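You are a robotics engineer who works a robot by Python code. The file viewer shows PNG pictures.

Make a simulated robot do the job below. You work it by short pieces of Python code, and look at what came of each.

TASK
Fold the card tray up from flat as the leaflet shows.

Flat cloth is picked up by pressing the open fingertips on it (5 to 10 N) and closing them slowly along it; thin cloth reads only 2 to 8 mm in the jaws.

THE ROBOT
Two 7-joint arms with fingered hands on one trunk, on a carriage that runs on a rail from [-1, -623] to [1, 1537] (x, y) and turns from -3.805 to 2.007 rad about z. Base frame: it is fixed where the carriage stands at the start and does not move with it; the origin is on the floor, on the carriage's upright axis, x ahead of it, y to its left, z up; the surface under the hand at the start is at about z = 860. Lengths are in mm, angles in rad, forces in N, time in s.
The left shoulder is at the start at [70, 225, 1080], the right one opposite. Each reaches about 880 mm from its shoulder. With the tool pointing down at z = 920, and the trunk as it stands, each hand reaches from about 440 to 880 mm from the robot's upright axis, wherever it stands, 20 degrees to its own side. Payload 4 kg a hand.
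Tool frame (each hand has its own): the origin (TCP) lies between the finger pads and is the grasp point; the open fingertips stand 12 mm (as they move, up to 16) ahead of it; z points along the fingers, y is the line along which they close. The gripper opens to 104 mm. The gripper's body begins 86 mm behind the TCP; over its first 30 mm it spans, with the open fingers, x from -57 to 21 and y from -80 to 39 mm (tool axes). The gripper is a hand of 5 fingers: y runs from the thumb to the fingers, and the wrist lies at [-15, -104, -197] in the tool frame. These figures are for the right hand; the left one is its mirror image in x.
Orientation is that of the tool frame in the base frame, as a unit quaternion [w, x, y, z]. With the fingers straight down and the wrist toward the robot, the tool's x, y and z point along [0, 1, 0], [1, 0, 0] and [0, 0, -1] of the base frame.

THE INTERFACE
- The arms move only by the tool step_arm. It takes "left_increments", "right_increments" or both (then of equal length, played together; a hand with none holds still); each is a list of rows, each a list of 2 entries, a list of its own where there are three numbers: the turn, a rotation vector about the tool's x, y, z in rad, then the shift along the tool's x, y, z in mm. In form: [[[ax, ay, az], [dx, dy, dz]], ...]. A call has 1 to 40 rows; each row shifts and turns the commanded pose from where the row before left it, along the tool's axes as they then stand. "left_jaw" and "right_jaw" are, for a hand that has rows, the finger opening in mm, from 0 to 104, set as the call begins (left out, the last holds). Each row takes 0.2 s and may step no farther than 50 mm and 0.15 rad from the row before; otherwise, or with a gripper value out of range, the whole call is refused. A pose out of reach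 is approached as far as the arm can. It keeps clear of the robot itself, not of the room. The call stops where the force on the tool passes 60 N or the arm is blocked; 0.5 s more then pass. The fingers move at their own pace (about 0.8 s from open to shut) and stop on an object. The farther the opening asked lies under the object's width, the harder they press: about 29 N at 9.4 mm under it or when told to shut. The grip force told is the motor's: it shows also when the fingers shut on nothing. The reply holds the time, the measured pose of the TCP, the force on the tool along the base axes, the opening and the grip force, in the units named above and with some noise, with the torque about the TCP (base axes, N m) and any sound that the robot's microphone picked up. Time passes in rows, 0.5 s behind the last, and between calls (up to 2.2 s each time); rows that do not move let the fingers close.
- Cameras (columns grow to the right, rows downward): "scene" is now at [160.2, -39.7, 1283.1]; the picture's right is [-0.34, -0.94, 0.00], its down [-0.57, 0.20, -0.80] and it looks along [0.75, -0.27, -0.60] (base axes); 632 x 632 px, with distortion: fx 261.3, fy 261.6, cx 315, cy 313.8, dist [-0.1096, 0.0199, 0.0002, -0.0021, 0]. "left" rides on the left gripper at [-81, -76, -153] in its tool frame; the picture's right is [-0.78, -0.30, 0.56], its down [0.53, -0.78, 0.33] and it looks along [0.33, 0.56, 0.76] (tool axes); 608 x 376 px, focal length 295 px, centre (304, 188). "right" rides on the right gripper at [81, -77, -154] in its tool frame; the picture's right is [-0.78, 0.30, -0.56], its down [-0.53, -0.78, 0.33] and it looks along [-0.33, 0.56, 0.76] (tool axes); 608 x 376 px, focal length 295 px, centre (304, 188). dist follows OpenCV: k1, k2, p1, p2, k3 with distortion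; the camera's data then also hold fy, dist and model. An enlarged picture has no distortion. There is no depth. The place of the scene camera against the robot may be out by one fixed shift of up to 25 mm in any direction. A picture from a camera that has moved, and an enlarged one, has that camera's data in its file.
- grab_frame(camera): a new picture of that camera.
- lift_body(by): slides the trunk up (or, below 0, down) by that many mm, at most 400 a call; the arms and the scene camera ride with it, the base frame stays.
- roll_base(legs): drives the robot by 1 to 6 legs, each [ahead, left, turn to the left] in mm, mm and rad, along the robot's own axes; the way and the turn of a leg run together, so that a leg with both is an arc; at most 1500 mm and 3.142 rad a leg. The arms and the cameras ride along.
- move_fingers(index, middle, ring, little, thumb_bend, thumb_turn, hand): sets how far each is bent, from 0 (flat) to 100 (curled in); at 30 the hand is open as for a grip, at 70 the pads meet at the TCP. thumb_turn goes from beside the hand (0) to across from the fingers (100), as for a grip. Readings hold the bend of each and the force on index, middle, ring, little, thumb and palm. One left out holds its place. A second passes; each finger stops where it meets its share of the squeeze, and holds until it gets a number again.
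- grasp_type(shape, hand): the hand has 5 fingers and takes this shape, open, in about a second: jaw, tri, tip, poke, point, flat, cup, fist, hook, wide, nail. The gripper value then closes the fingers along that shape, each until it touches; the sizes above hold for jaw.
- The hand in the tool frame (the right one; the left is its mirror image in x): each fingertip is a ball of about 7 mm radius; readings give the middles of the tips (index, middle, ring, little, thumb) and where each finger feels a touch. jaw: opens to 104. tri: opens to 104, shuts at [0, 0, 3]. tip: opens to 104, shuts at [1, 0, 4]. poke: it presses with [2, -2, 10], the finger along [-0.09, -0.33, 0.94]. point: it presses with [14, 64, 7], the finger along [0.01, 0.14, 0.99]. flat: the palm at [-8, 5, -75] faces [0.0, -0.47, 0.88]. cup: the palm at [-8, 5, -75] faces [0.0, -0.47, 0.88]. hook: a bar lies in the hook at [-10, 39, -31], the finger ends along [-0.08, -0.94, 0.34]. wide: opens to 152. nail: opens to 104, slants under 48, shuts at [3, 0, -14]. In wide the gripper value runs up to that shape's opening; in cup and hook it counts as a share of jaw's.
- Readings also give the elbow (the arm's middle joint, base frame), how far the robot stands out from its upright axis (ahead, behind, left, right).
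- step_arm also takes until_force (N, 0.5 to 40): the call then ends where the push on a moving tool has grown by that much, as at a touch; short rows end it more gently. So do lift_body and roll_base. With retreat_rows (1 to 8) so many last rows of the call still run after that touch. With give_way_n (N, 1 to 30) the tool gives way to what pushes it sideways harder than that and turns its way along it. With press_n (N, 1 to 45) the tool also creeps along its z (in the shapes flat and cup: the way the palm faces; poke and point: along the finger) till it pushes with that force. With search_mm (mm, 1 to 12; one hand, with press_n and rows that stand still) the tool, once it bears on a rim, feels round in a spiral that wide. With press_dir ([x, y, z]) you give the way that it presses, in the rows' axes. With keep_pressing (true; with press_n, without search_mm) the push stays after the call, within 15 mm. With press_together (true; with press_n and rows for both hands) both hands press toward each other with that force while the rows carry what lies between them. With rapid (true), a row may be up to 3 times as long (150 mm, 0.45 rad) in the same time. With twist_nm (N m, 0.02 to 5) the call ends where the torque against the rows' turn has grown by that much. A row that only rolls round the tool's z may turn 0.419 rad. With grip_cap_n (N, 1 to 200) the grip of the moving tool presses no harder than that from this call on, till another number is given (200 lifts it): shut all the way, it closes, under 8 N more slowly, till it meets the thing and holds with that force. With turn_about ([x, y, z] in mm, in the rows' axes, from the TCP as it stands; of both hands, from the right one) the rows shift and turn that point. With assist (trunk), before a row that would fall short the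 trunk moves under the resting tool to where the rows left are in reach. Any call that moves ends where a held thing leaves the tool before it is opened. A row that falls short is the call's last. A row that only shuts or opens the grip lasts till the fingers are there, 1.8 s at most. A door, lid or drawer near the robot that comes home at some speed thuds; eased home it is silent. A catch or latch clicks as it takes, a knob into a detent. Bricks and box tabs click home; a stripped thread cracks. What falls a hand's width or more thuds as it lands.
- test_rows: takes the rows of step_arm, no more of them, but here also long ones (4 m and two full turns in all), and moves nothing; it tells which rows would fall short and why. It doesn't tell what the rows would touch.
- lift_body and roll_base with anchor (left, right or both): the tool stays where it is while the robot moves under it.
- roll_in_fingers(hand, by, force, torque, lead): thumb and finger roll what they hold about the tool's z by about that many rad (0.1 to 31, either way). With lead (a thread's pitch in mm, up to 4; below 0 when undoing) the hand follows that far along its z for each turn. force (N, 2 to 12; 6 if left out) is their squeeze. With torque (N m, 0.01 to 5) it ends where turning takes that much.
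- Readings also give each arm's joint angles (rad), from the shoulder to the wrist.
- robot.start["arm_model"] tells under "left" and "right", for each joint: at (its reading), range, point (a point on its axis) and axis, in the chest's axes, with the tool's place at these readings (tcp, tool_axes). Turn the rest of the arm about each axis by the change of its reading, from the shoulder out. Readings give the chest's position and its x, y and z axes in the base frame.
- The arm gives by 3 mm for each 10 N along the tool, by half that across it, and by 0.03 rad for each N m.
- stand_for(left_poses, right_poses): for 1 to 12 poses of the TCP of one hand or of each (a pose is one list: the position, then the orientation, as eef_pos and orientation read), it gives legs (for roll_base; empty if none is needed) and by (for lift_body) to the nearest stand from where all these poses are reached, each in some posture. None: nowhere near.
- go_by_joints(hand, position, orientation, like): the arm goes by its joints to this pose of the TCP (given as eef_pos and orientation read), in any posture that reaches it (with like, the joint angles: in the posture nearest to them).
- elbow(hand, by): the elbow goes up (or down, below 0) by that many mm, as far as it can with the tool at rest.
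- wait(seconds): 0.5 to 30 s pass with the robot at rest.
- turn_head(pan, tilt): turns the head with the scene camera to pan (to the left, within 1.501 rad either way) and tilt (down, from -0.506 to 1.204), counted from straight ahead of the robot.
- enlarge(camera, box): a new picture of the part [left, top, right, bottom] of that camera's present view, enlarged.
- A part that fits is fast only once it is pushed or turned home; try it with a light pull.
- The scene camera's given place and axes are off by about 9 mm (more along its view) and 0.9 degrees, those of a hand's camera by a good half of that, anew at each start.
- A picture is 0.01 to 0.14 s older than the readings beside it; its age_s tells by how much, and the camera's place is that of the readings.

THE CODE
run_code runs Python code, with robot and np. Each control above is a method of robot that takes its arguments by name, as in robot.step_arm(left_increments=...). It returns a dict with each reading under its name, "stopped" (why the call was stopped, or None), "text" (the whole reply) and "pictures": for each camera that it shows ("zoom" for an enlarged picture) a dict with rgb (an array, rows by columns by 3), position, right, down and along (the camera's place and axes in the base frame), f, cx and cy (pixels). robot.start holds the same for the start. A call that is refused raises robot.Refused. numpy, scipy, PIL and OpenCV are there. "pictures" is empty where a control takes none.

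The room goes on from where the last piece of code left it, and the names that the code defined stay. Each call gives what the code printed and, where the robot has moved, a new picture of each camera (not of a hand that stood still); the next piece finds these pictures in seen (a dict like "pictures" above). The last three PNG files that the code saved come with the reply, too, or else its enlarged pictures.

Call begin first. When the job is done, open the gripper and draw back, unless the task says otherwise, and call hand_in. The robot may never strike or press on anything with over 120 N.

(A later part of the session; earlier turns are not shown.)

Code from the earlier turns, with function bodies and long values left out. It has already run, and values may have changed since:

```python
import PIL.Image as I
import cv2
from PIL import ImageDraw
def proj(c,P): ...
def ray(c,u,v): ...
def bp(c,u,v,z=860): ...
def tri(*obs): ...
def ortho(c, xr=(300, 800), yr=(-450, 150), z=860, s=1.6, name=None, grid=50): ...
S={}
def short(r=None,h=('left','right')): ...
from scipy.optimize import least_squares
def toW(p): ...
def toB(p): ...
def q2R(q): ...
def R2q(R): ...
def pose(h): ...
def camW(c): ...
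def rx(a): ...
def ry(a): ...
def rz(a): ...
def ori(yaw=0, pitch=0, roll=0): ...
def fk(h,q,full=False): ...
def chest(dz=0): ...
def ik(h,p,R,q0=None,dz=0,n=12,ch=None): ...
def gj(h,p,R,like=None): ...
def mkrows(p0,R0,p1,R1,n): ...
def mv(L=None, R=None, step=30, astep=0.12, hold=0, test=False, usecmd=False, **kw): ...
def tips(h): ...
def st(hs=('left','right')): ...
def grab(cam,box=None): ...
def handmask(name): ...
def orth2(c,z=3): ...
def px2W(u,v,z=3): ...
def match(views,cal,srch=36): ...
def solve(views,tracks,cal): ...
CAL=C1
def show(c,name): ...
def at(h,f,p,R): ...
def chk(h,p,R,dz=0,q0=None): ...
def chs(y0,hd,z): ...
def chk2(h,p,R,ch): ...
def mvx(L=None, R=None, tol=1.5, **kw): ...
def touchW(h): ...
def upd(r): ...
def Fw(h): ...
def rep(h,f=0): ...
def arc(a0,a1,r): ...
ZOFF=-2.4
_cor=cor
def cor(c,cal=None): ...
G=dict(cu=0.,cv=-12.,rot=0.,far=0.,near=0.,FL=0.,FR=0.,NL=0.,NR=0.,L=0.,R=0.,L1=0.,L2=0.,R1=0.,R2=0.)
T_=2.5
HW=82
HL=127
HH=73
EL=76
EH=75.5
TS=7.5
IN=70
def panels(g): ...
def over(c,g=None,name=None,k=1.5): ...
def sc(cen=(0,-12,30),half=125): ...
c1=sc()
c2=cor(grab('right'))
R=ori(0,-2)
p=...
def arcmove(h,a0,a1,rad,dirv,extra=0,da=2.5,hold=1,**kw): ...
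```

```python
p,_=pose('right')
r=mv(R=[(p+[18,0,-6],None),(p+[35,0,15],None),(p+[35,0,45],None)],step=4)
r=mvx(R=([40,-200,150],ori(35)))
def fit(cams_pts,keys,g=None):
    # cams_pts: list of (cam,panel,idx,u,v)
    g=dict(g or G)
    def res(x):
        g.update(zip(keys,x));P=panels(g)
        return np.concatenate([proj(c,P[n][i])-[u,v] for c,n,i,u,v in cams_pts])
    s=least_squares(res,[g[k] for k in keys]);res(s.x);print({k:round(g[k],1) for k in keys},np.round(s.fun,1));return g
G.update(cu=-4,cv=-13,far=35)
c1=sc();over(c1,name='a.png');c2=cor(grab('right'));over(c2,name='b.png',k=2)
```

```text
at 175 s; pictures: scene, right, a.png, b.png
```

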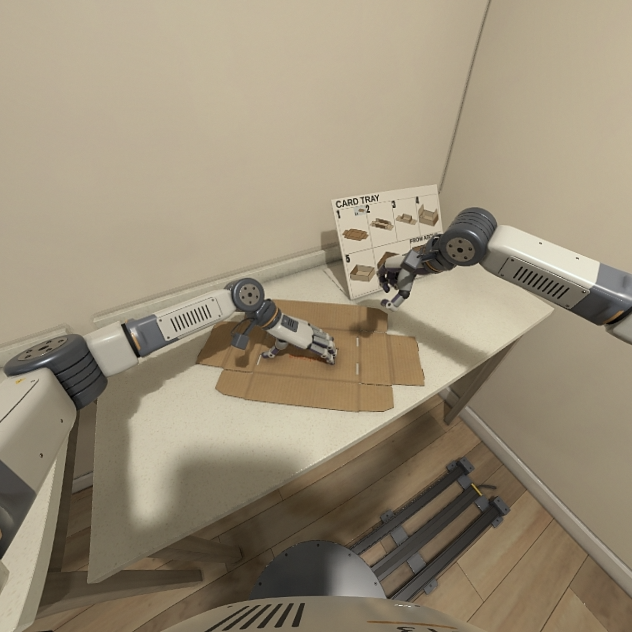

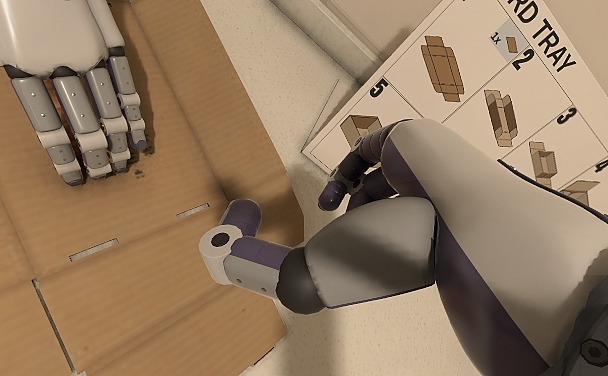

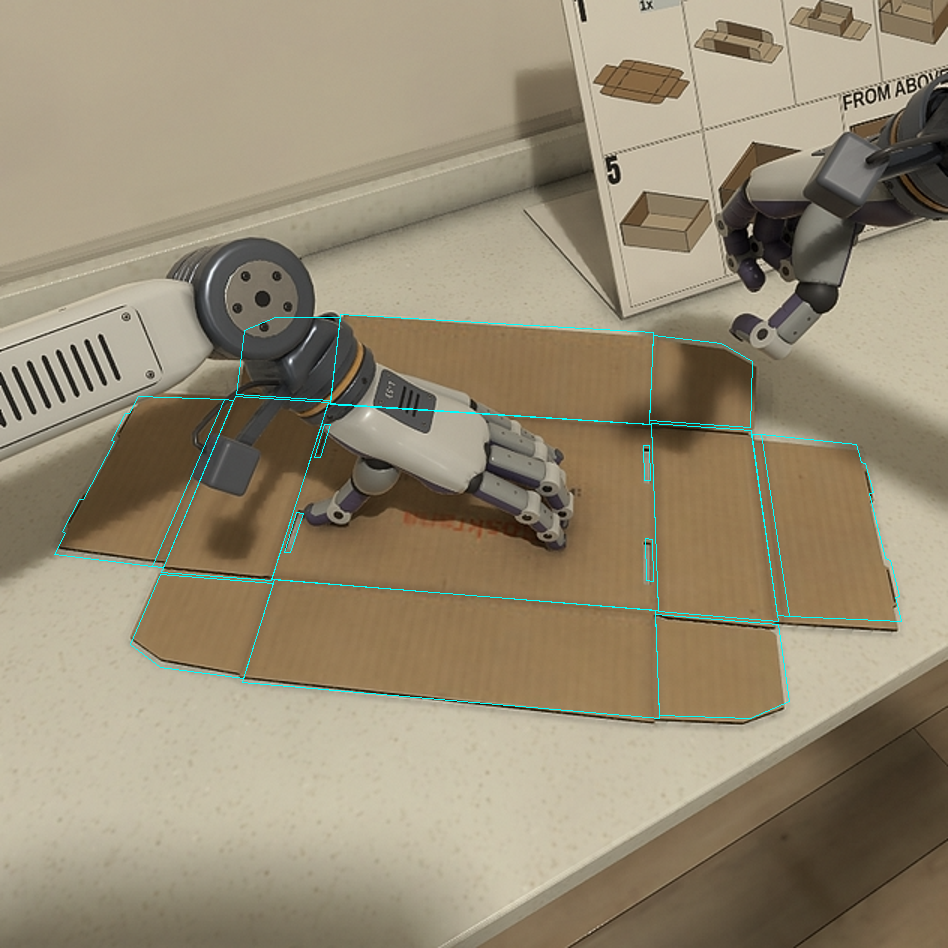

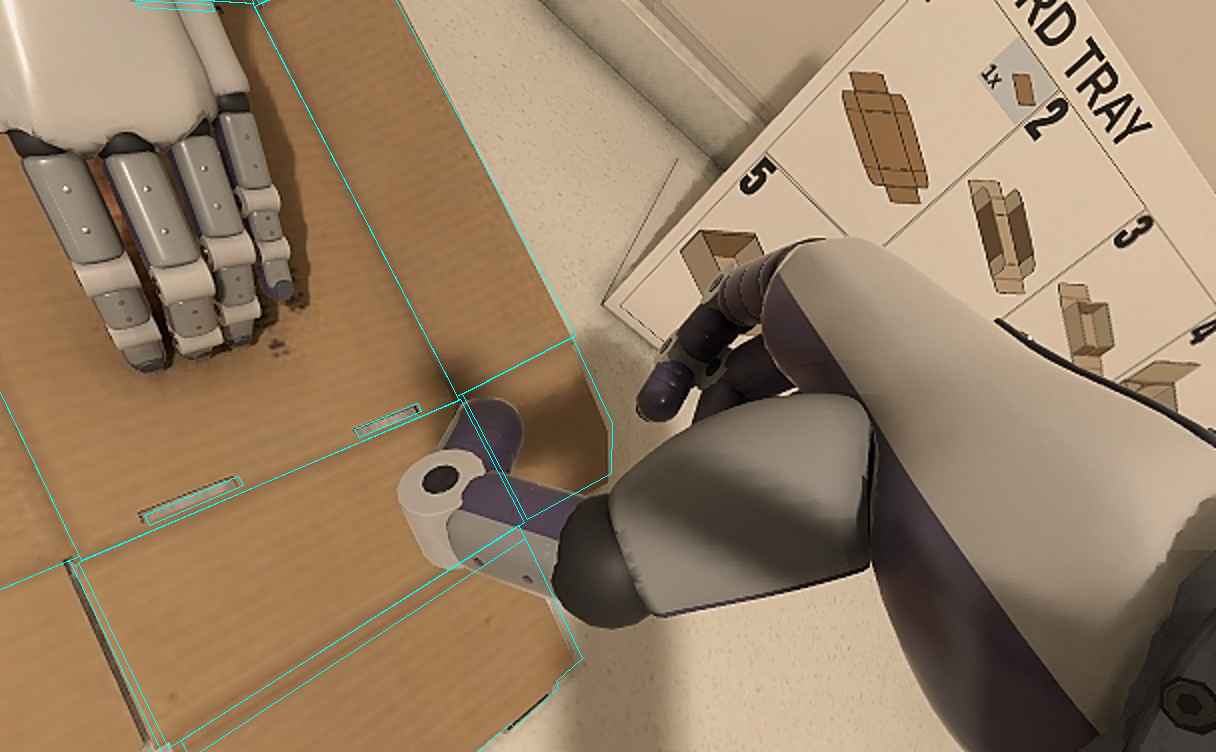

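```python
def hold_base(h,p,yaw,n=20,via=None):
    sg=1
    r=mvx(**{h[0].upper():(via or [])+[([p[0],p[1],40],ori(yaw,0.9)),([p[0],p[1],2],None)]})
    r=mv(**{h[0].upper():(None,None)},hold=8,press_n=n,keep_pressing=True);rep(h);return r
p,_=pose('left');r=mv(L=(p+[0,0,40],None))
hold_base('left',[0,15],-90,25)
r=upd(robot.grasp_type(shape='nail',hand='right'));r=mv(R=(None,None),hold=4,right_jaw=30)
r=upd(robot.move_fingers(hand='right',index=95));print(S['right_fingertips'],S['right_bend'])
R=ori(0,0)
w=[([-100,-170,120],ori(10)),at('right',4,[-178,-75,70],R),at('right',4,[-178,-75,20],R)]
t=mv(R=w,test=True)
```

```text
left tip [ -5.  -67.4   9.2] F [-1.9  3.4 24.8] ff [0.1, 11.5, 0.0, 0.0, 13.4, 0.1] touch [None, [9.3, -75.1, 3.0], None, None, [-1.2, 98.9, 1.8]]
[[5.0, -8.3, -39.0], [-8.8, -4.1, -46.9], [-25.0, -7.6, -54.9], [-36.0, -8.2, -62.4], [1.5, -23.0, -15.0]] [89.0, 93.0, 95.0, 96.0, 50.0, 100.0]
every row is in reach
right fingertips at the last pose, as now bent (base frame): [[355.0, -161.0, 905.0], [351.0, -175.0, 913.0], [339.0, -186.0, 921.0], [332.0, -195.0, 928.0], [341.0, -155.0, 881.0]]
at 184 s; pictures: scene, right, left
```

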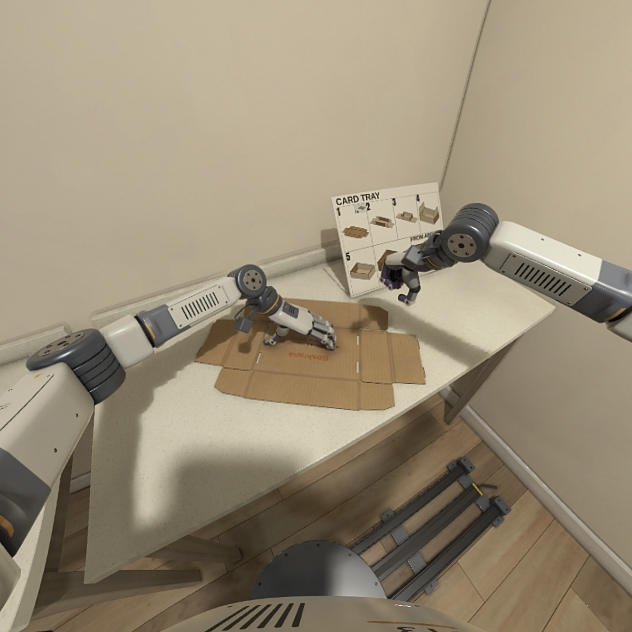

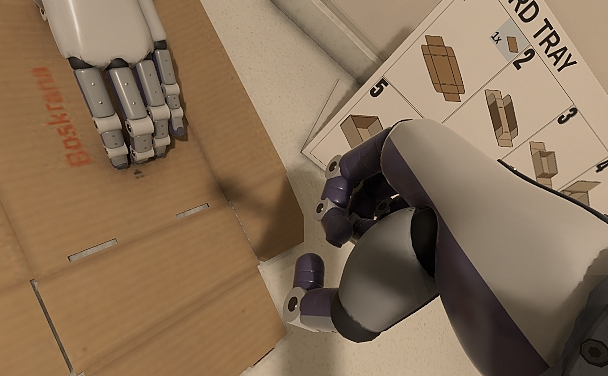

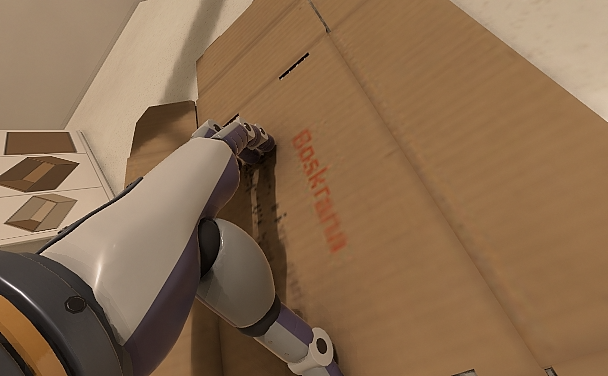

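```python
r=mvx(R=w);st('right')
for pit in (0,-8):
    R=ori(0,pit)
    r=mvx(R=at('right',4,[-174,-75,14],R))
    r=mv(R=(None,None),hold=8,press_n=2.5);rep('right',4);print(S.get('right_touch'),S['right_fingertips'][4])
    p,_=pose('right');r=mv(R=(p+[0,0,12],None))
show(grab('right',[200,160,440,376]),'a.png')
```

```text
right p [-155.5, -77.8, 3.6] y [1.0, -0.0, -0.0] z [-0.0, -0.01, -1.0] F [0.9, -0.1, 0.4] ff [0.1, 0.0, 0.0, 0.1, 0.1, 0.1] open 20.8 q [1.2, 0.42, -1.7, 2.16, 0.52, -1.72, 1.83]
right tip [-175.8  -73.1    8.1] F [-0.9 -1.1  1.5] ff [0.1, 0.0, 0.1, 0.0, 1.5, 0.1] touch [None, None, None, None, [-175.5, -73.5, 1.0]]
[None, None, None, None, [1.1, -22.7, -7.9]] [1.5, -23.0, -15.0]
right tip [-177.5  -74.7    8. ] F [-1.3 -0.6  4.7] ff [0.0, 0.0, 0.0, 0.0, 3.8, 0.0] touch [None, None, None, None, [-170.6, -78.3, -1.4]]
[None, None, None, None, [-2.2, -15.2, -7.4]] [1.5, -23.3, -15.8]
at 196 s; pictures: scene, right, a.png
```

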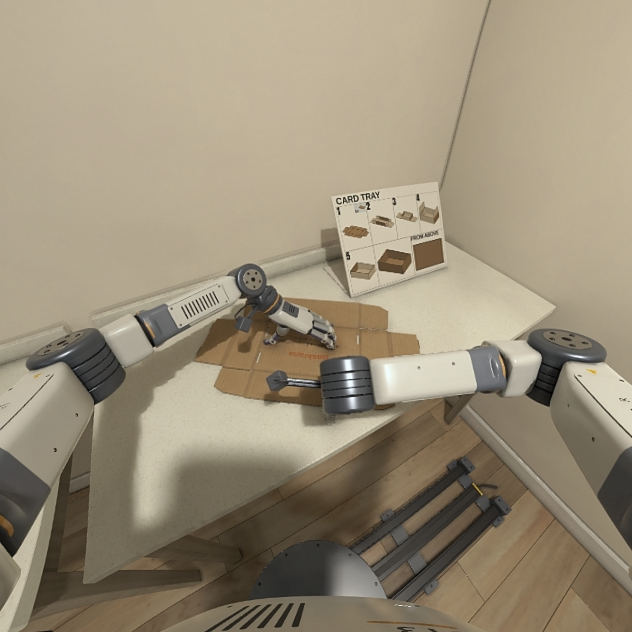

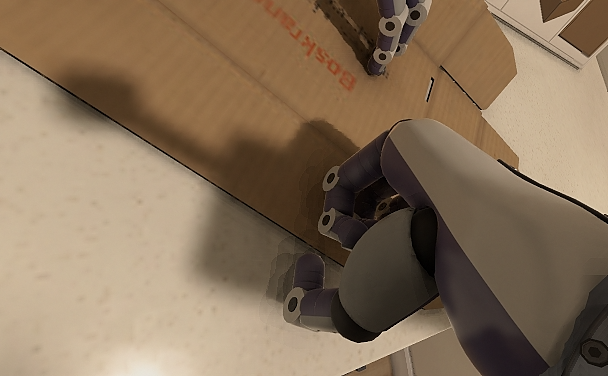

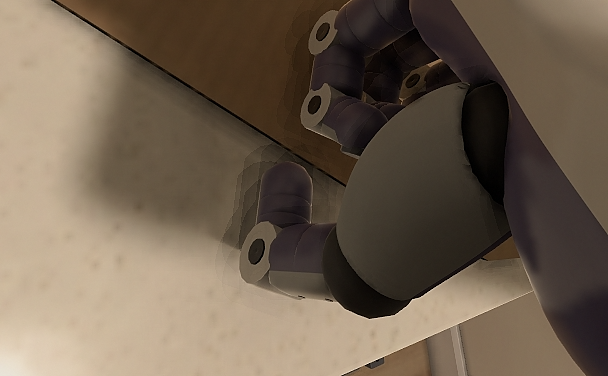

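```python
R=ori(0,-3)
r=mvx(R=at('right',4,[-170,-75,12],R))
r=mv(R=(None,None),hold=6,press_n=2.5);rep('right',4)
for i in range(12):
    p,Q=pose('right')
    r=mv(R=(p+[3,0,0],None),step=1.5,hold=2,press_n=2.5);rep('right',4)
    if Fw('right')[0]<-14.5 or tips('right')[4][0]>-155: break
print(S['right_fingertips'][4]);st('right')
show(grab('right',[200,160,440,376]),'a.png')
```

```text
right tip [-170.5  -73.9    8.9] F [ 0.  -0.2  2.3] ff [0.0, 0.0, 0.1, 0.0, 2.6, 0.0] touch [None, None, None, None, [-168.7, -75.8, 0.1]]
right tip [-168.5  -75.     6.6] F [-1.4 -0.6  2.1] ff [0.0, 0.0, 0.0, 0.0, 2.2, 0.1] touch [None, None, None, None, [-165.6, -76.9, -1.0]]
right tip [-166.6  -76.5    7.6] F [-0.9  0.6  1.6] ff [0.0, 0.0, 0.0, 0.0, 2.2, 0.1] touch [None, None, None, None, [-163.0, -77.0, 1.7]]
right tip [-164.9  -77.1    7.4] F [-4.6 -0.5  2.5] ff [0.1, 0.0, 0.0, 0.0, 6.0, 0.0] touch [None, None, None, None, [-158.9, -80.0, 0.3]]
right tip [-165.2  -75.2    8.8] F [-8.7 -1.3  3.8] ff [0.0, 0.0, 0.1, 0.0, 10.3, 0.0] touch [None, None, None, None, [-160.7, -79.0, 1.8]]
right tip [-163.9  -77.3    7.7] F [-11.4  -0.6   4.2] ff [0.0, 0.1, 0.0, 0.0, 12.5, 0.0] touch [None, None, None, None, [-160.0, -80.1, 1.4]]
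right tip [-163.1  -76.5    8.5] F [-13.3  -2.1   4.4] ff [0.0, 0.1, 0.0, 0.0, 15.9, 0.1] touch [None, None, None, None, [-157.8, -77.9, 1.6]]
right tip [-160.9  -76.8   10.1] F [-16.5  -3.5   2.8] ff [0.1, 0.1, 0.1, 0.1, 17.6, 0.0] touch [None, None, None, None, [-157.6, -78.2, 2.8]]
[0.8, -28.1, -12.5]
right p [-133.6, -77.3, -4.1] y [1.0, 0.01, -0.06] z [-0.06, 0.0, -1.0] F [-16.5, -3.5, 2.8] ff [0.1, 0.1, 0.1, 0.1, 17.6, 0.0] open 26.1 q [1.18, 0.45, -1.64, 2.08, 0.57, -1.63, 1.72]
at 207 s; pictures: scene, right, a.png
```

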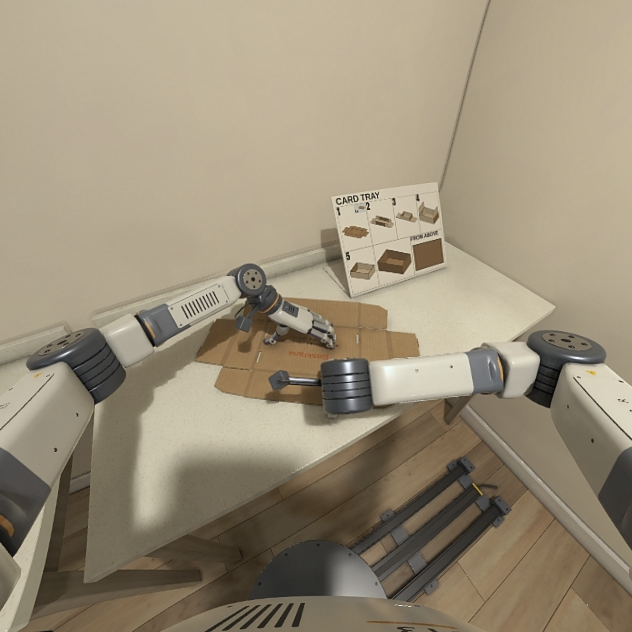

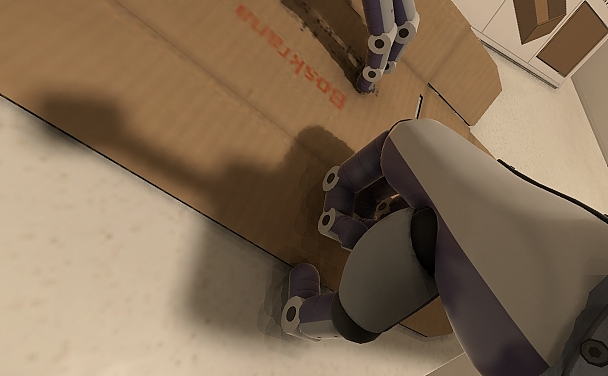

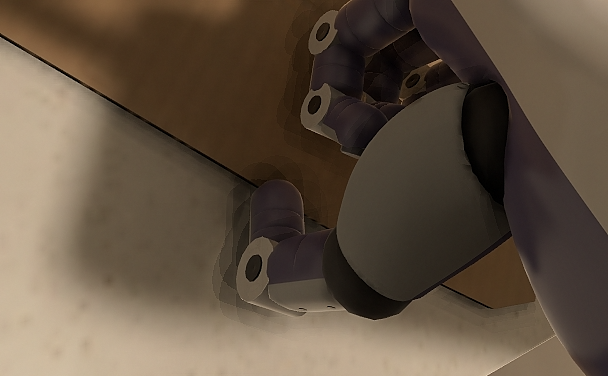

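```python
for a0,a1 in((0,16),(16,30),(30,42),(42,54)):
    r=arcmove('right',a0,a1,72,[-1,0,0]);print(a1,end=' ');rep('right',4)
    if np.linalg.norm(Fw('right'))<1.2 or r['stopped']: break
rep('left')
```

```text
16 right tip [-158.8  -76.3   24.7] F [-13.2  -2.5  -2.1] ff [0.1, 0.1, 0.1, 0.0, 12.6, 0.1] touch [None, None, None, None, [-154.3, -80.1, 16.7]]
30 right tip [-152.8  -74.8   42.9] F [-13.   -1.3   0.6] ff [0.0, 0.0, 0.1, 0.0, 11.7, 0.0] touch [None, None, None, None, [-148.4, -78.5, 34.7]]
42 right tip [-142.5  -76.4   56.9] F [-13.5  -1.1   6.2] ff [0.1, 0.1, 0.0, 0.1, 13.8, 0.0] touch [None, None, None, None, [-138.2, -79.9, 48.7]]
54 right tip [-127.1  -77.    72.2] F [-9.9 -1.1  7.4] ff [0.1, 0.1, 0.0, 0.1, 11.6, 0.0] touch [None, None, None, None, [-121.6, -80.0, 64.2]]
left tip [ -1.5 -69.5  10.2] F [ 4.9  0.4 23.7] ff [0.1, 11.9, 0.0, 0.0, 12.1, 0.0] touch [None, [12.6, -73.2, 3.1], None, None, [0.7, 97.6, 1.3]]
at 213 s; pictures: scene, right
```

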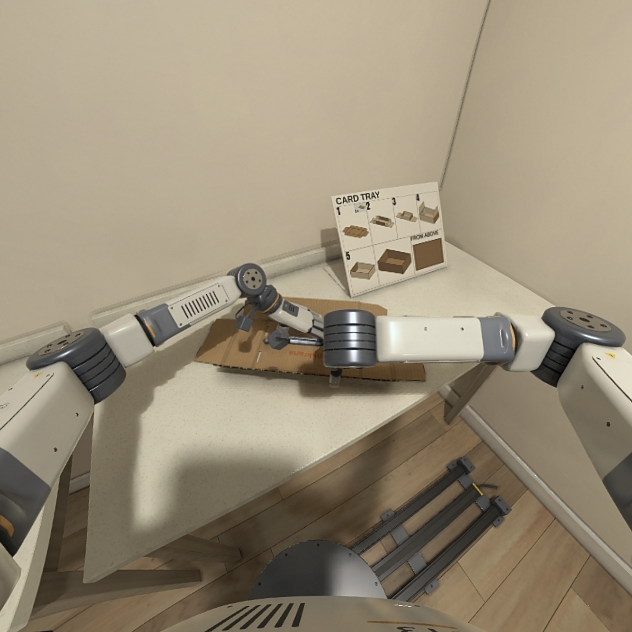

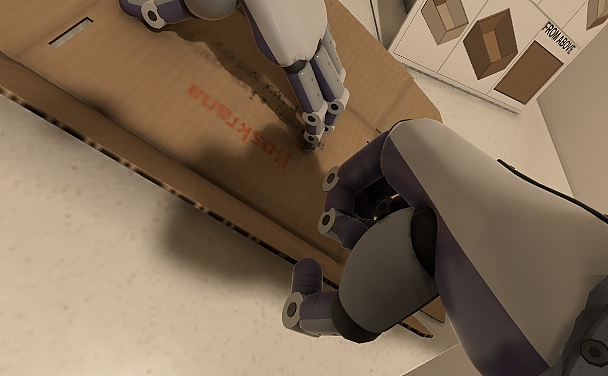

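```python
p,_=pose('right')
r=mv(R=[(p+[-20,0,-8],None),(p+[-45,0,5],None)],step=4)
def cpt(c,out,th,r,d):
    t=np.radians(th);out=np.array(out,float);Z=np.array([0,0,1.])
    return np.array(c,float)+r*(out*np.cos(t)+Z*np.sin(t))+d*(out*np.sin(t)-Z*np.cos(t))
R=ori(0,0)
r=mvx(R=[at('right',4,[-178,-105,50],R),at('right',4,[-165,-105,18],R)]);rep('right',4)
cN=[-84,-105,2]
for ths in([20,30,40,50,60],[70,80,90],[97,105,112]):
    r=mv(R=[at('right',4,cpt(cN,[-1,0,0],t,61,10),R) for t in ths],step=5,hold=2);rep('right',4)
    if r['stopped']:break
G.update(cu=-2,near=110)
over(sc(),name='a.png');over(cor(grab('right')),name='b.png',k=2);over(cor(grab('left')),name='c.png',k=2)
```

```text
right tip [-164.9 -105.2   17.7] F [0.7 0.7 0.8] ff [0.0, 1.2, 0.0, 0.0, 0.0, 0.1] touch [None, [-141.3, -117.7, 26.7], None, None, None]
right tip [-126.  -105.7   48.1] F [-1.9  0.4 -3.4] ff [0.1, 0.0, 0.0, 0.0, 4.0, 0.1] touch [None, None, None, None, [-121.2, -105.5, 51.2]]
right tip [ -93.9 -105.5   62.3] F [-3.7 -0.6 -2.4] ff [0.0, 0.0, 0.1, 0.0, 4.1, 0.0] touch [None, None, None, None, [-87.8, -106.3, 62.3]]
right tip [ -71.8 -105.2   63.5] F [-3.9  0.4 -0.7] ff [0.0, 0.0, 0.0, 0.1, 4.2, 0.1] touch [None, None, None, None, [-66.0, -108.8, 55.1]]
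at 228 s; pictures: scene, right, a.png, b.png, c.png
```

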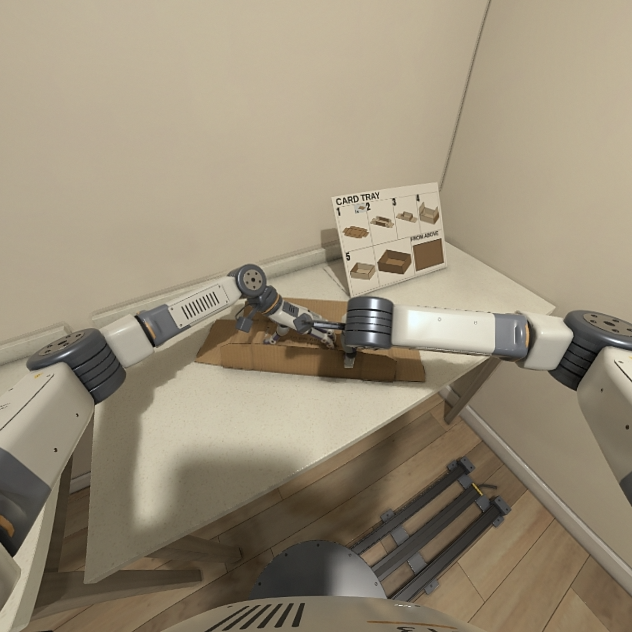

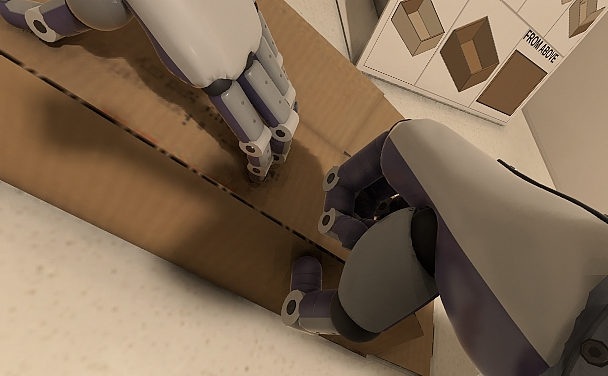

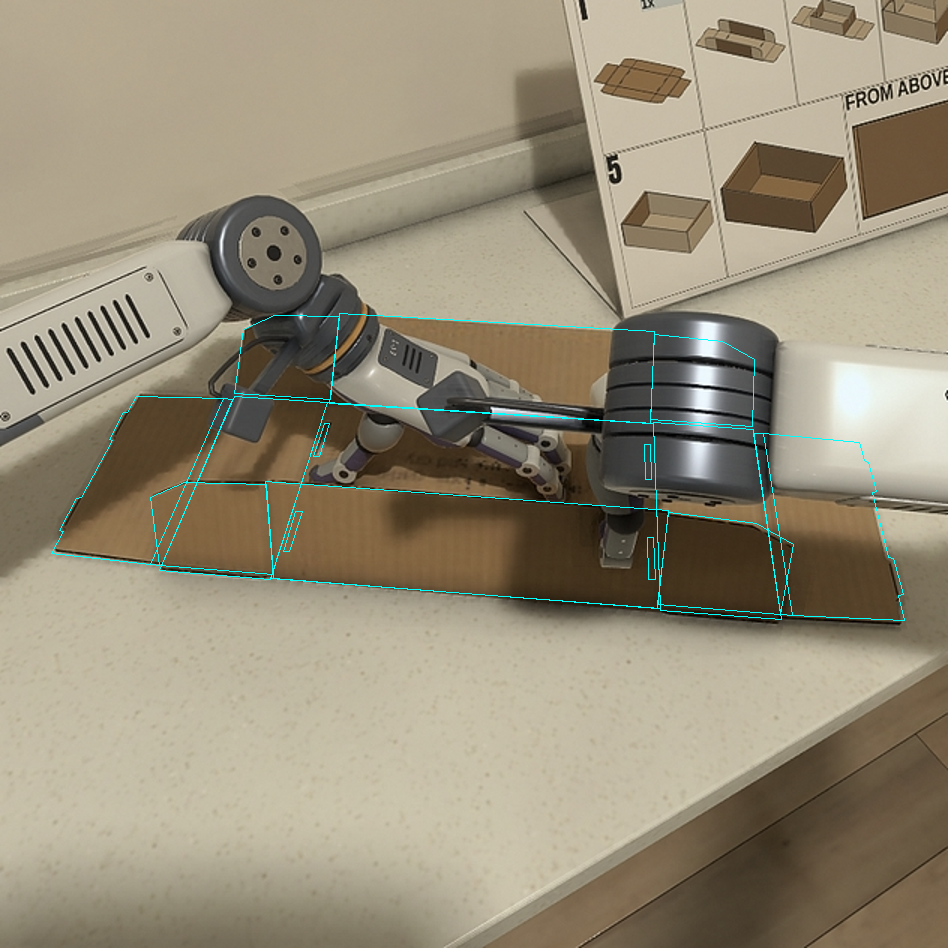

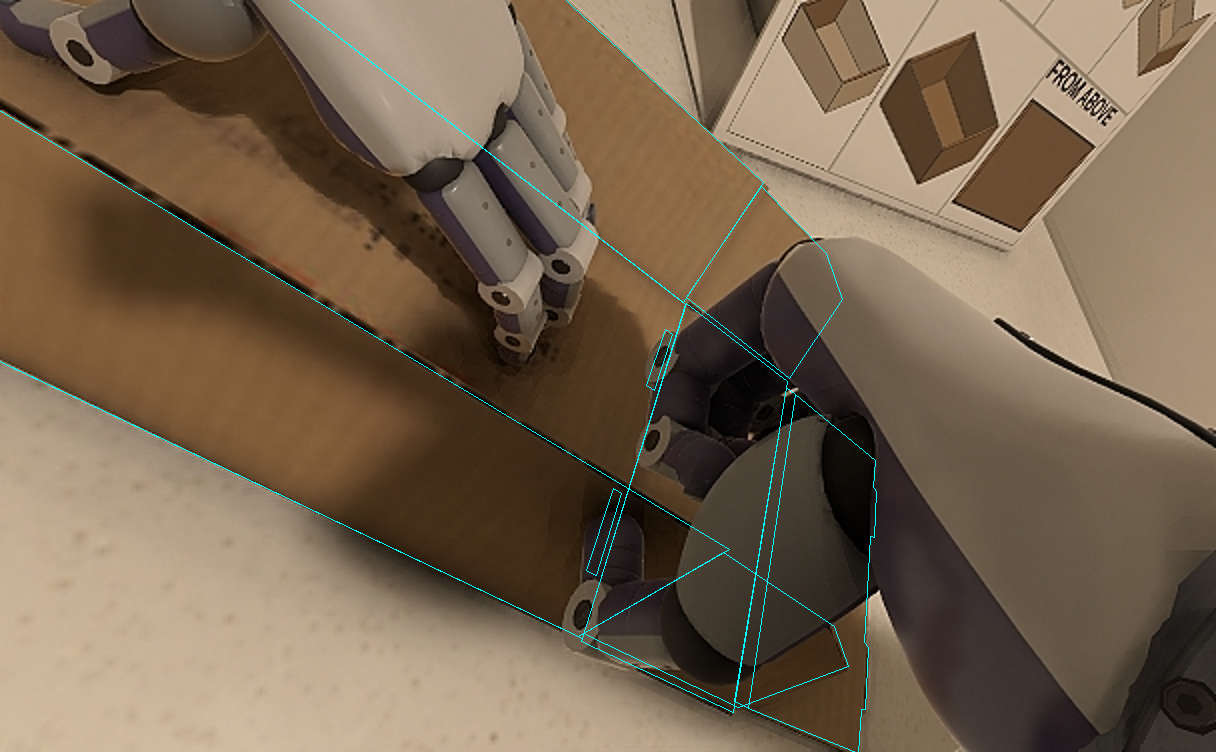

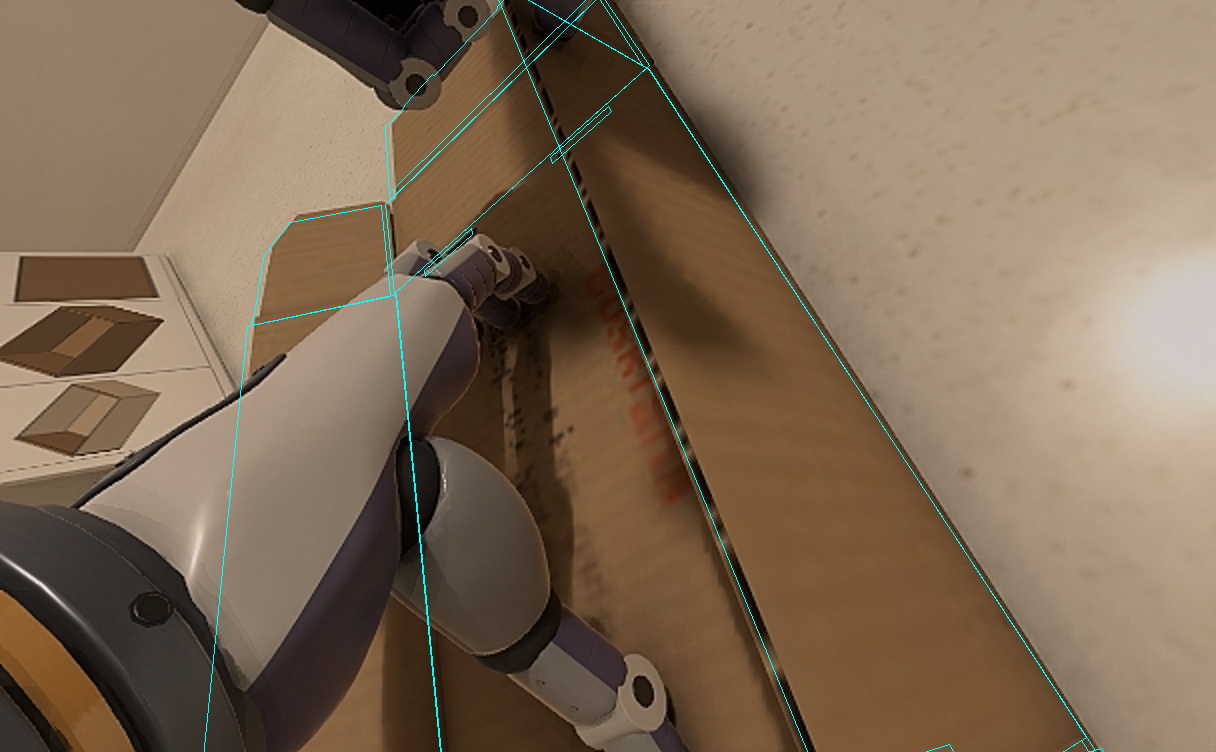

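```python
R=ori(0,0)
r=mv(R=[at('right',4,cpt(cN,[-1,0,0],t,61,10),R) for t in (100,90,80,70,60)],step=5,hold=2);rep('right',4)
from scipy.ndimage import map_coordinates
def edge3d(g,panel,i,j,n=60,a=0.05,b=0.95):
    P=panels(g)[panel];c=P.mean(0)
    nrm=np.cross(P[1]-P[0],P[2]-P[1]);nrm/=np.linalg.norm(nrm)
    return P[i]+np.outer(np.linspace(a,b,n),P[j]-P[i]),nrm
def scan(c,key,vals,panel,i,j,g=None,**kw):
    # darkest-line search for a cut edge
    g=dict(g or G);im=np.log(c['rgb'].astype(float).mean(2)+10);im=cv2.GaussianBlur(im,(0,0),0.7)-cv2.medianBlur(np.uint8(im*40),11)/40.
    out=[]
    for v in vals:
        g[key]=v;E,n=edge3d(g,panel,i,j,**kw);uv=proj(c,E)
        ok=(uv[:,0]>0)&(uv[:,1]>0)&(uv[:,0]<im.shape[1]-1)&(uv[:,1]<im.shape[0]-1)
        out.append(map_coordinates(im,uv[ok].T[::-1],order=1).mean() if ok.sum()>8 else 0)
    k=int(np.argmin(out));return round(float(vals[k]),1),round(float(out[k]),2)
for k in range(2):
    cs=sc();cl=cor(grab('left'));cr=cor(grab('right'))
    print([scan(c,'near',np.arange(60,115,0.5),'near',1,2) for c in(cs,cl,cr)])
    if k==0: r=upd(robot.wait(seconds=15))
G['near']=scan(cs,'near',np.arange(60,115,0.5),'near',1,2)[0]
over(cs,name='a.png')
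```

```text
right tip [-119.1 -105.1   50.2] F [ 0.9 -0.4  0.5] ff [0.1, 0.0, 0.0, 0.1, 0.1, 0.0] touch None
[(69.0, -0.39), (69.0, -0.37), (68.0, -0.4)]
[(68.5, -0.37), (68.5, -0.48), (68.0, -0.41)]
at 246 s; pictures: scene, right, a.png
```

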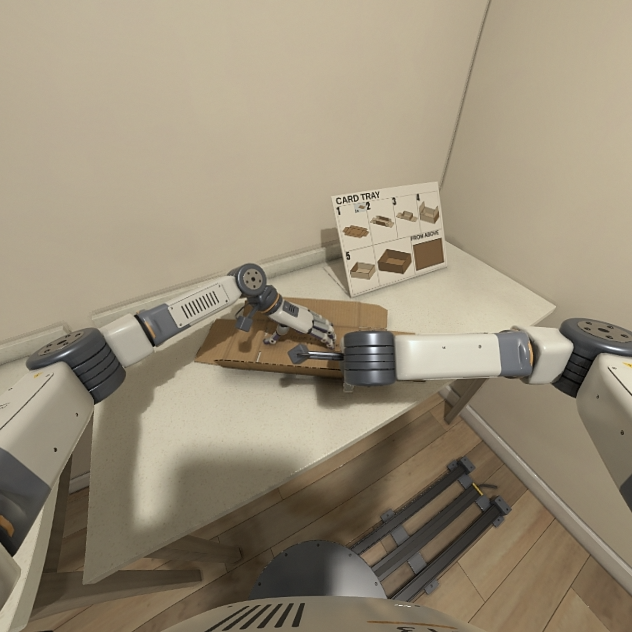

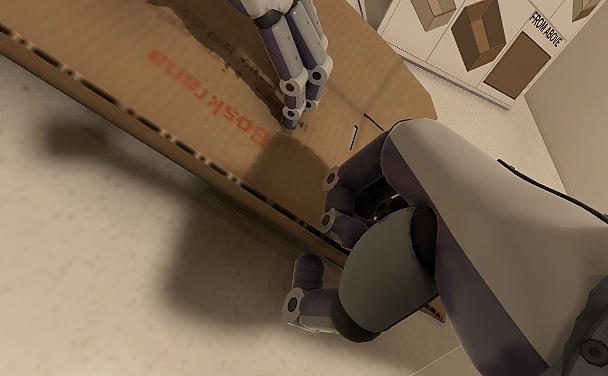

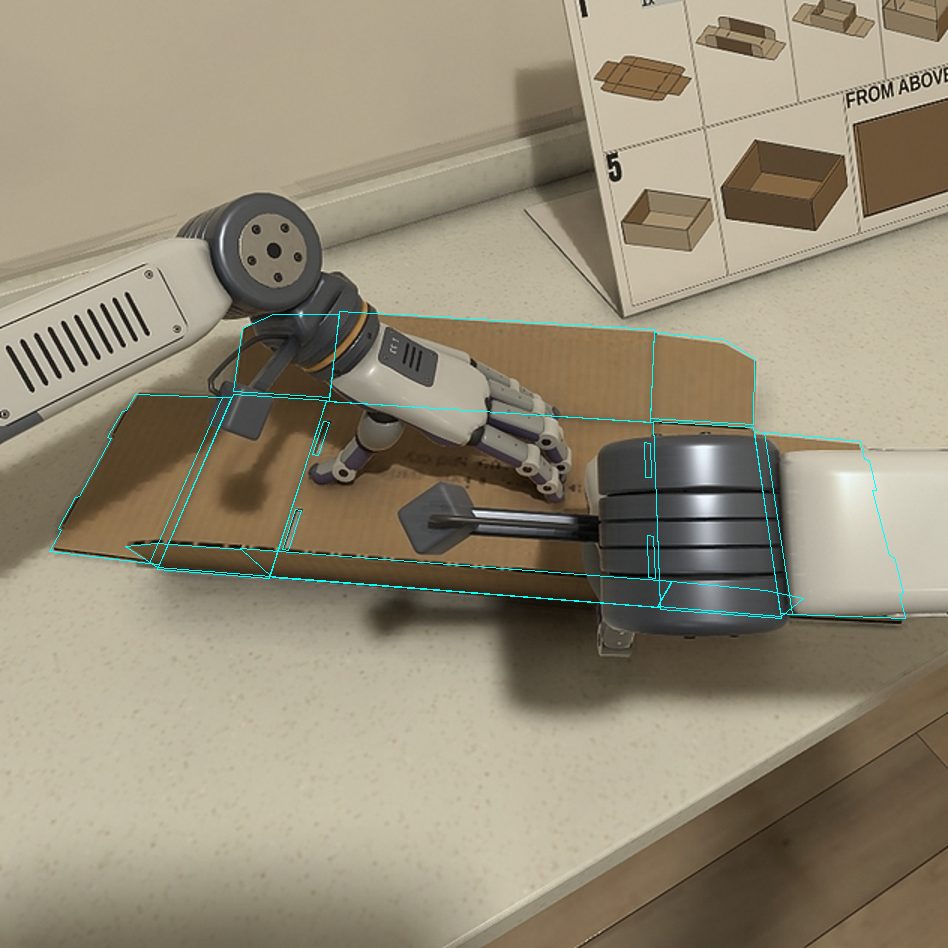

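```python
R=ori(0,0);cN=[-84,-112,2]
for ths in([60,75,90,100,110,120],[128,136]):
    r=mv(R=[at('right',4,cpt(cN,[-1,0,0],t,60,10),R) for t in ths],step=6,hold=3);rep('right',4)
    if r['stopped']:break
cs=sc();cl=cor(grab('left'));cr=cor(grab('right'))
print([scan(c,'near',np.arange(110,160,0.5),'near',1,2) for c in(cs,cl,cr)])
r=mv(R=[at('right',4,cpt(cN,[-1,0,0],t,60,10),R) for t in (125,110,100,90,80,70)],step=6,hold=2);rep('right',4)
cs=sc();cl=cor(grab('left'));cr=cor(grab('right'))
print([scan(c,'near',np.arange(60,115,0.5),'near',1,2) for c in(cs,cl,cr)])
```

```text
right tip [ -66.9 -111.8   57.7] F [-5.4 -1.   0.4] ff [0.1, 0.0, 0.0, 0.1, 4.4, 0.0] touch [None, None, None, None, [-60.5, -116.5, 49.8]]
right tip [ -48.6 -110.9   52.5] F [-5.5 -0.1  2.9] ff [0.1, 0.0, 0.0, 0.0, 6.1, 0.1] touch [None, None, None, None, [-41.8, -115.4, 45.2]]
[(140.5, -0.04), (138.5, -0.33), (137.0, -0.35)]
right tip [-108.4 -113.5   54.4] F [ 0.1 -0.3  0.7] ff [0.3, 0.1, 0.0, 0.0, 0.1, 0.0] touch [[-97.5, -110.2, 72.9], None, None, None, None]
[(78.5, -0.38), (78.5, -0.4), (77.5, -0.5)]
at 255 s; pictures: scene, right, 235_zoom.png, 240_zoom.png
```

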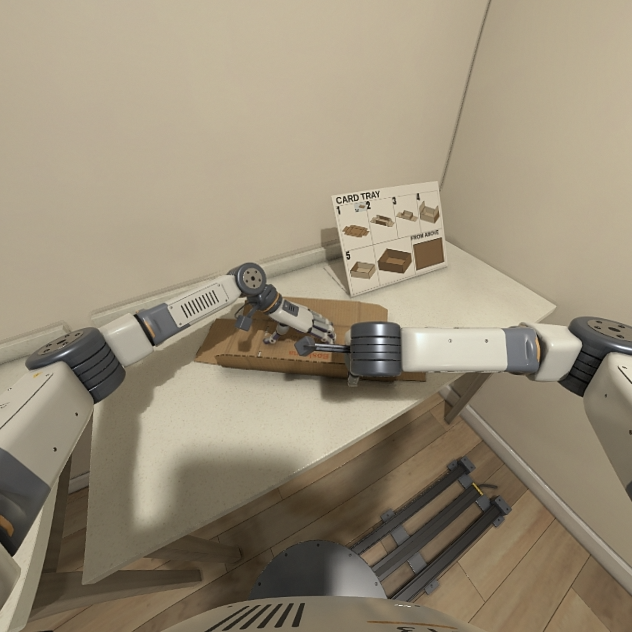

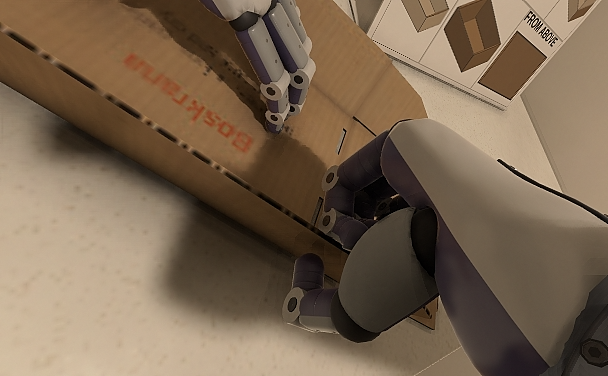

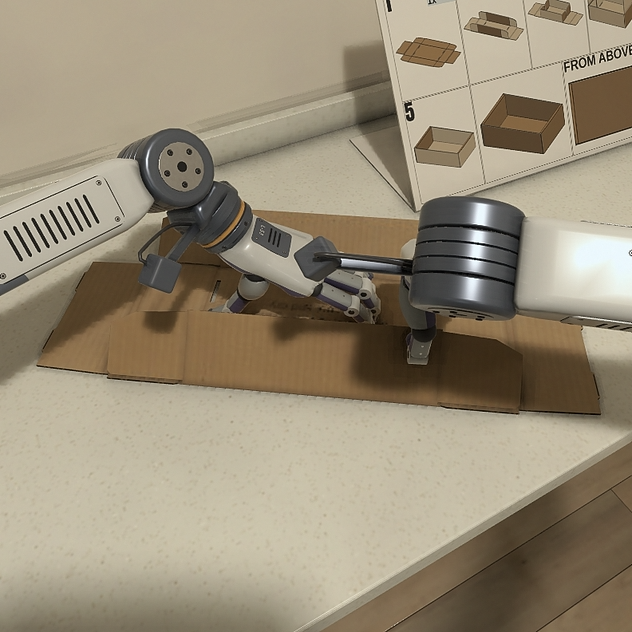

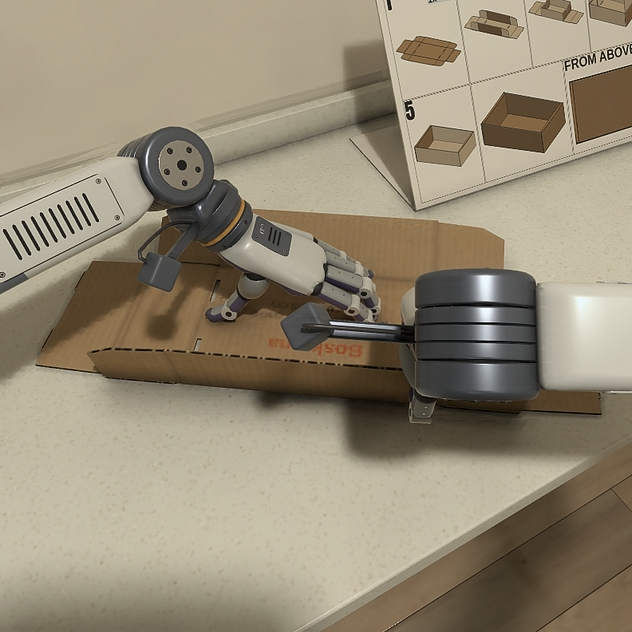

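```python
p,_=pose('right')
r=mv(R=[(p+[3,0,12],None),(p+[0,0,50],None)],step=6,hold=3);rep('right',4)
cs=sc();cl=cor(grab('left'));cr=cor(grab('right'))
print([scan(c,'near',np.arange(60,115,0.5),'near',1,2) for c in(cs,cl,cr)])
G['near']=scan(cs,'near',np.arange(60,115,0.5),'near',1,2)[0]
over(cs,name='a.png')
```

```text
right tip [-108.2 -112.8  102.9] F [-0.2  0.3 -0.2] ff [0.1, 0.0, 0.0, 0.1, 0.1, 0.0] touch None
[(81.0, -0.54), (82.0, -0.5), (80.5, -0.69)]
at 258 s; pictures: scene, right, a.png
```

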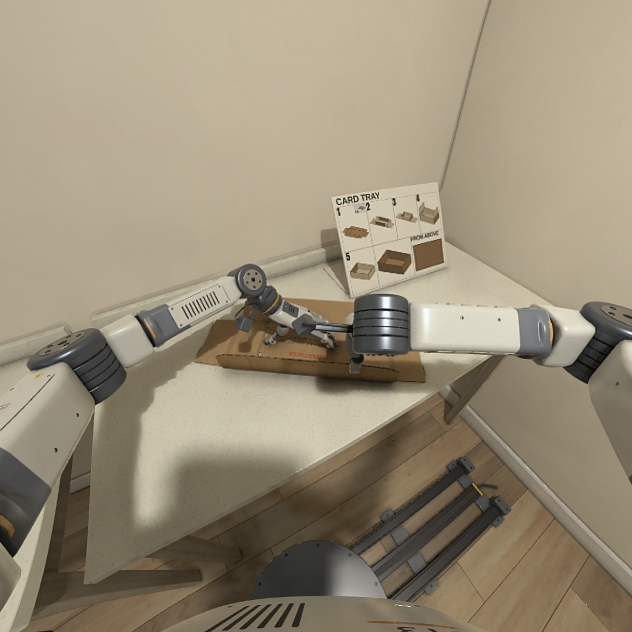

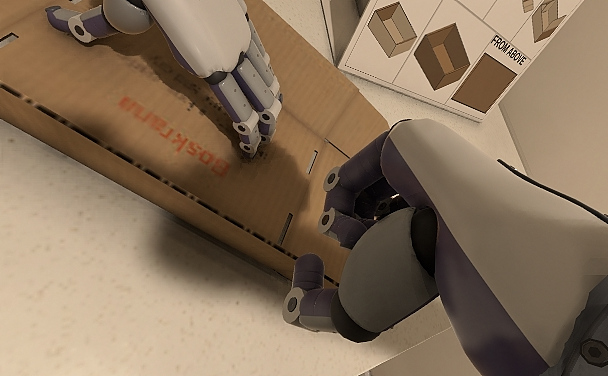

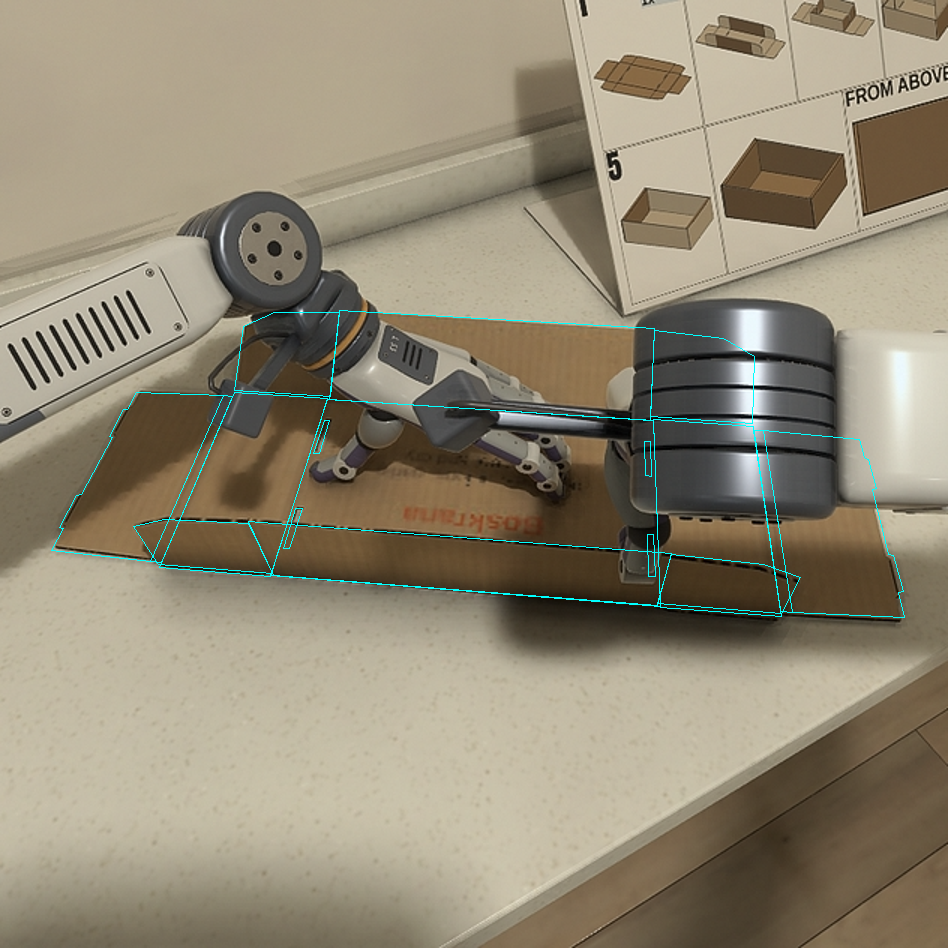

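```python
p,_=pose('left');r=mv(L=(p+[0,0,30],None))
hold_base('left',[12,18],-90,20)
R=ori(0,0);cN=[-84,-112,2]
r=mvx(R=[at('right',4,[-118,-112,90],R),at('right',4,[-108,-112,66],R)])
for ths in([85,95,105,115,125],[133,141,148]):
    r=mv(R=[at('right',4,cpt(cN,[-1,0,0],t,61,10),R) for t in ths],step=6,hold=3);rep('right',4)
    if r['stopped']:break
for k in range(3):
    r=upd(robot.wait(seconds=4));rep('right',4)
cl=cor(grab('left'));cr=cor(grab('right'))
print([scan(c,'near',np.arange(110,170,0.5),'near',1,2) for c in(cl,cr)])
r=mv(R=[at('right',4,cpt(cN,[-1,0,0],t,62,10),R) for t in (135,120,105,95)]+[at('right',4,[-100,-112,80],R),at('right',4,[-105,-112,105],R)],step=6,hold=3);rep('right',4)
cs=sc();cl=cor(grab('left'));cr=cor(grab('right'))
print([scan(c,'near',np.arange(60,115,0.5),'near',1,2) for c in(cs,cl,cr)])
G['near']=scan(cs,'near',np.arange(60,115,0.5),'near',1,2)[0]
over(cs,name='a.png')
```

```text
left tip [  6.8 -65.6  10. ] F [-2.8  1.1 20. ] ff [0.0, 10.0, 0.0, 0.0, 10.5, 0.0] touch [None, [20.4, -71.6, 3.1], None, None, [12.0, 101.1, 2.6]]
right tip [ -59.5 -111.8   58.7] F [-3.4  0.8  1. ] ff [0.0, 0.0, 0.0, 0.0, 3.1, 0.0] touch [None, None, None, None, [-53.0, -115.2, 50.6]]
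right tip [ -41.4 -111.6   48.2] F [-14.3  -2.   11.6] ff [0.0, 0.0, 0.0, 0.0, 18.0, 0.0] touch [None, None, None, None, [-36.2, -115.4, 40.0]]
right tip [ -41.4 -111.5   48.3] F [-14.6  -2.3  10.5] ff [0.0, 0.1, 0.0, 0.1, 17.9, 0.0] touch [None, None, None, None, [-36.0, -115.6, 40.5]]
right tip [ -41.4 -111.5   48.3] F [-13.7  -2.6  10.8] ff [0.1, 0.1, 0.0, 0.0, 17.4, 0.0] touch [None, None, None, None, [-36.3, -115.8, 40.7]]
right tip [ -41.4 -111.5   48.3] F [-13.8  -1.8  10.4] ff [0.0, 0.1, 0.1, 0.0, 17.2, 0.0] touch [None, None, None, None, [-35.8, -115.6, 40.7]]
[(163.0, -0.46), (158.0, -0.41)]
right tip [ -98.7 -112.5   98.8] F [0.4 0.1 0.4] ff [0.0, 0.1, 0.0, 0.0, 0.0, 0.0] touch None
[(104.5, -0.4), (105.0, -0.55), (105.0, -0.74)]
at 286 s; pictures: scene, right, left, a.png
```

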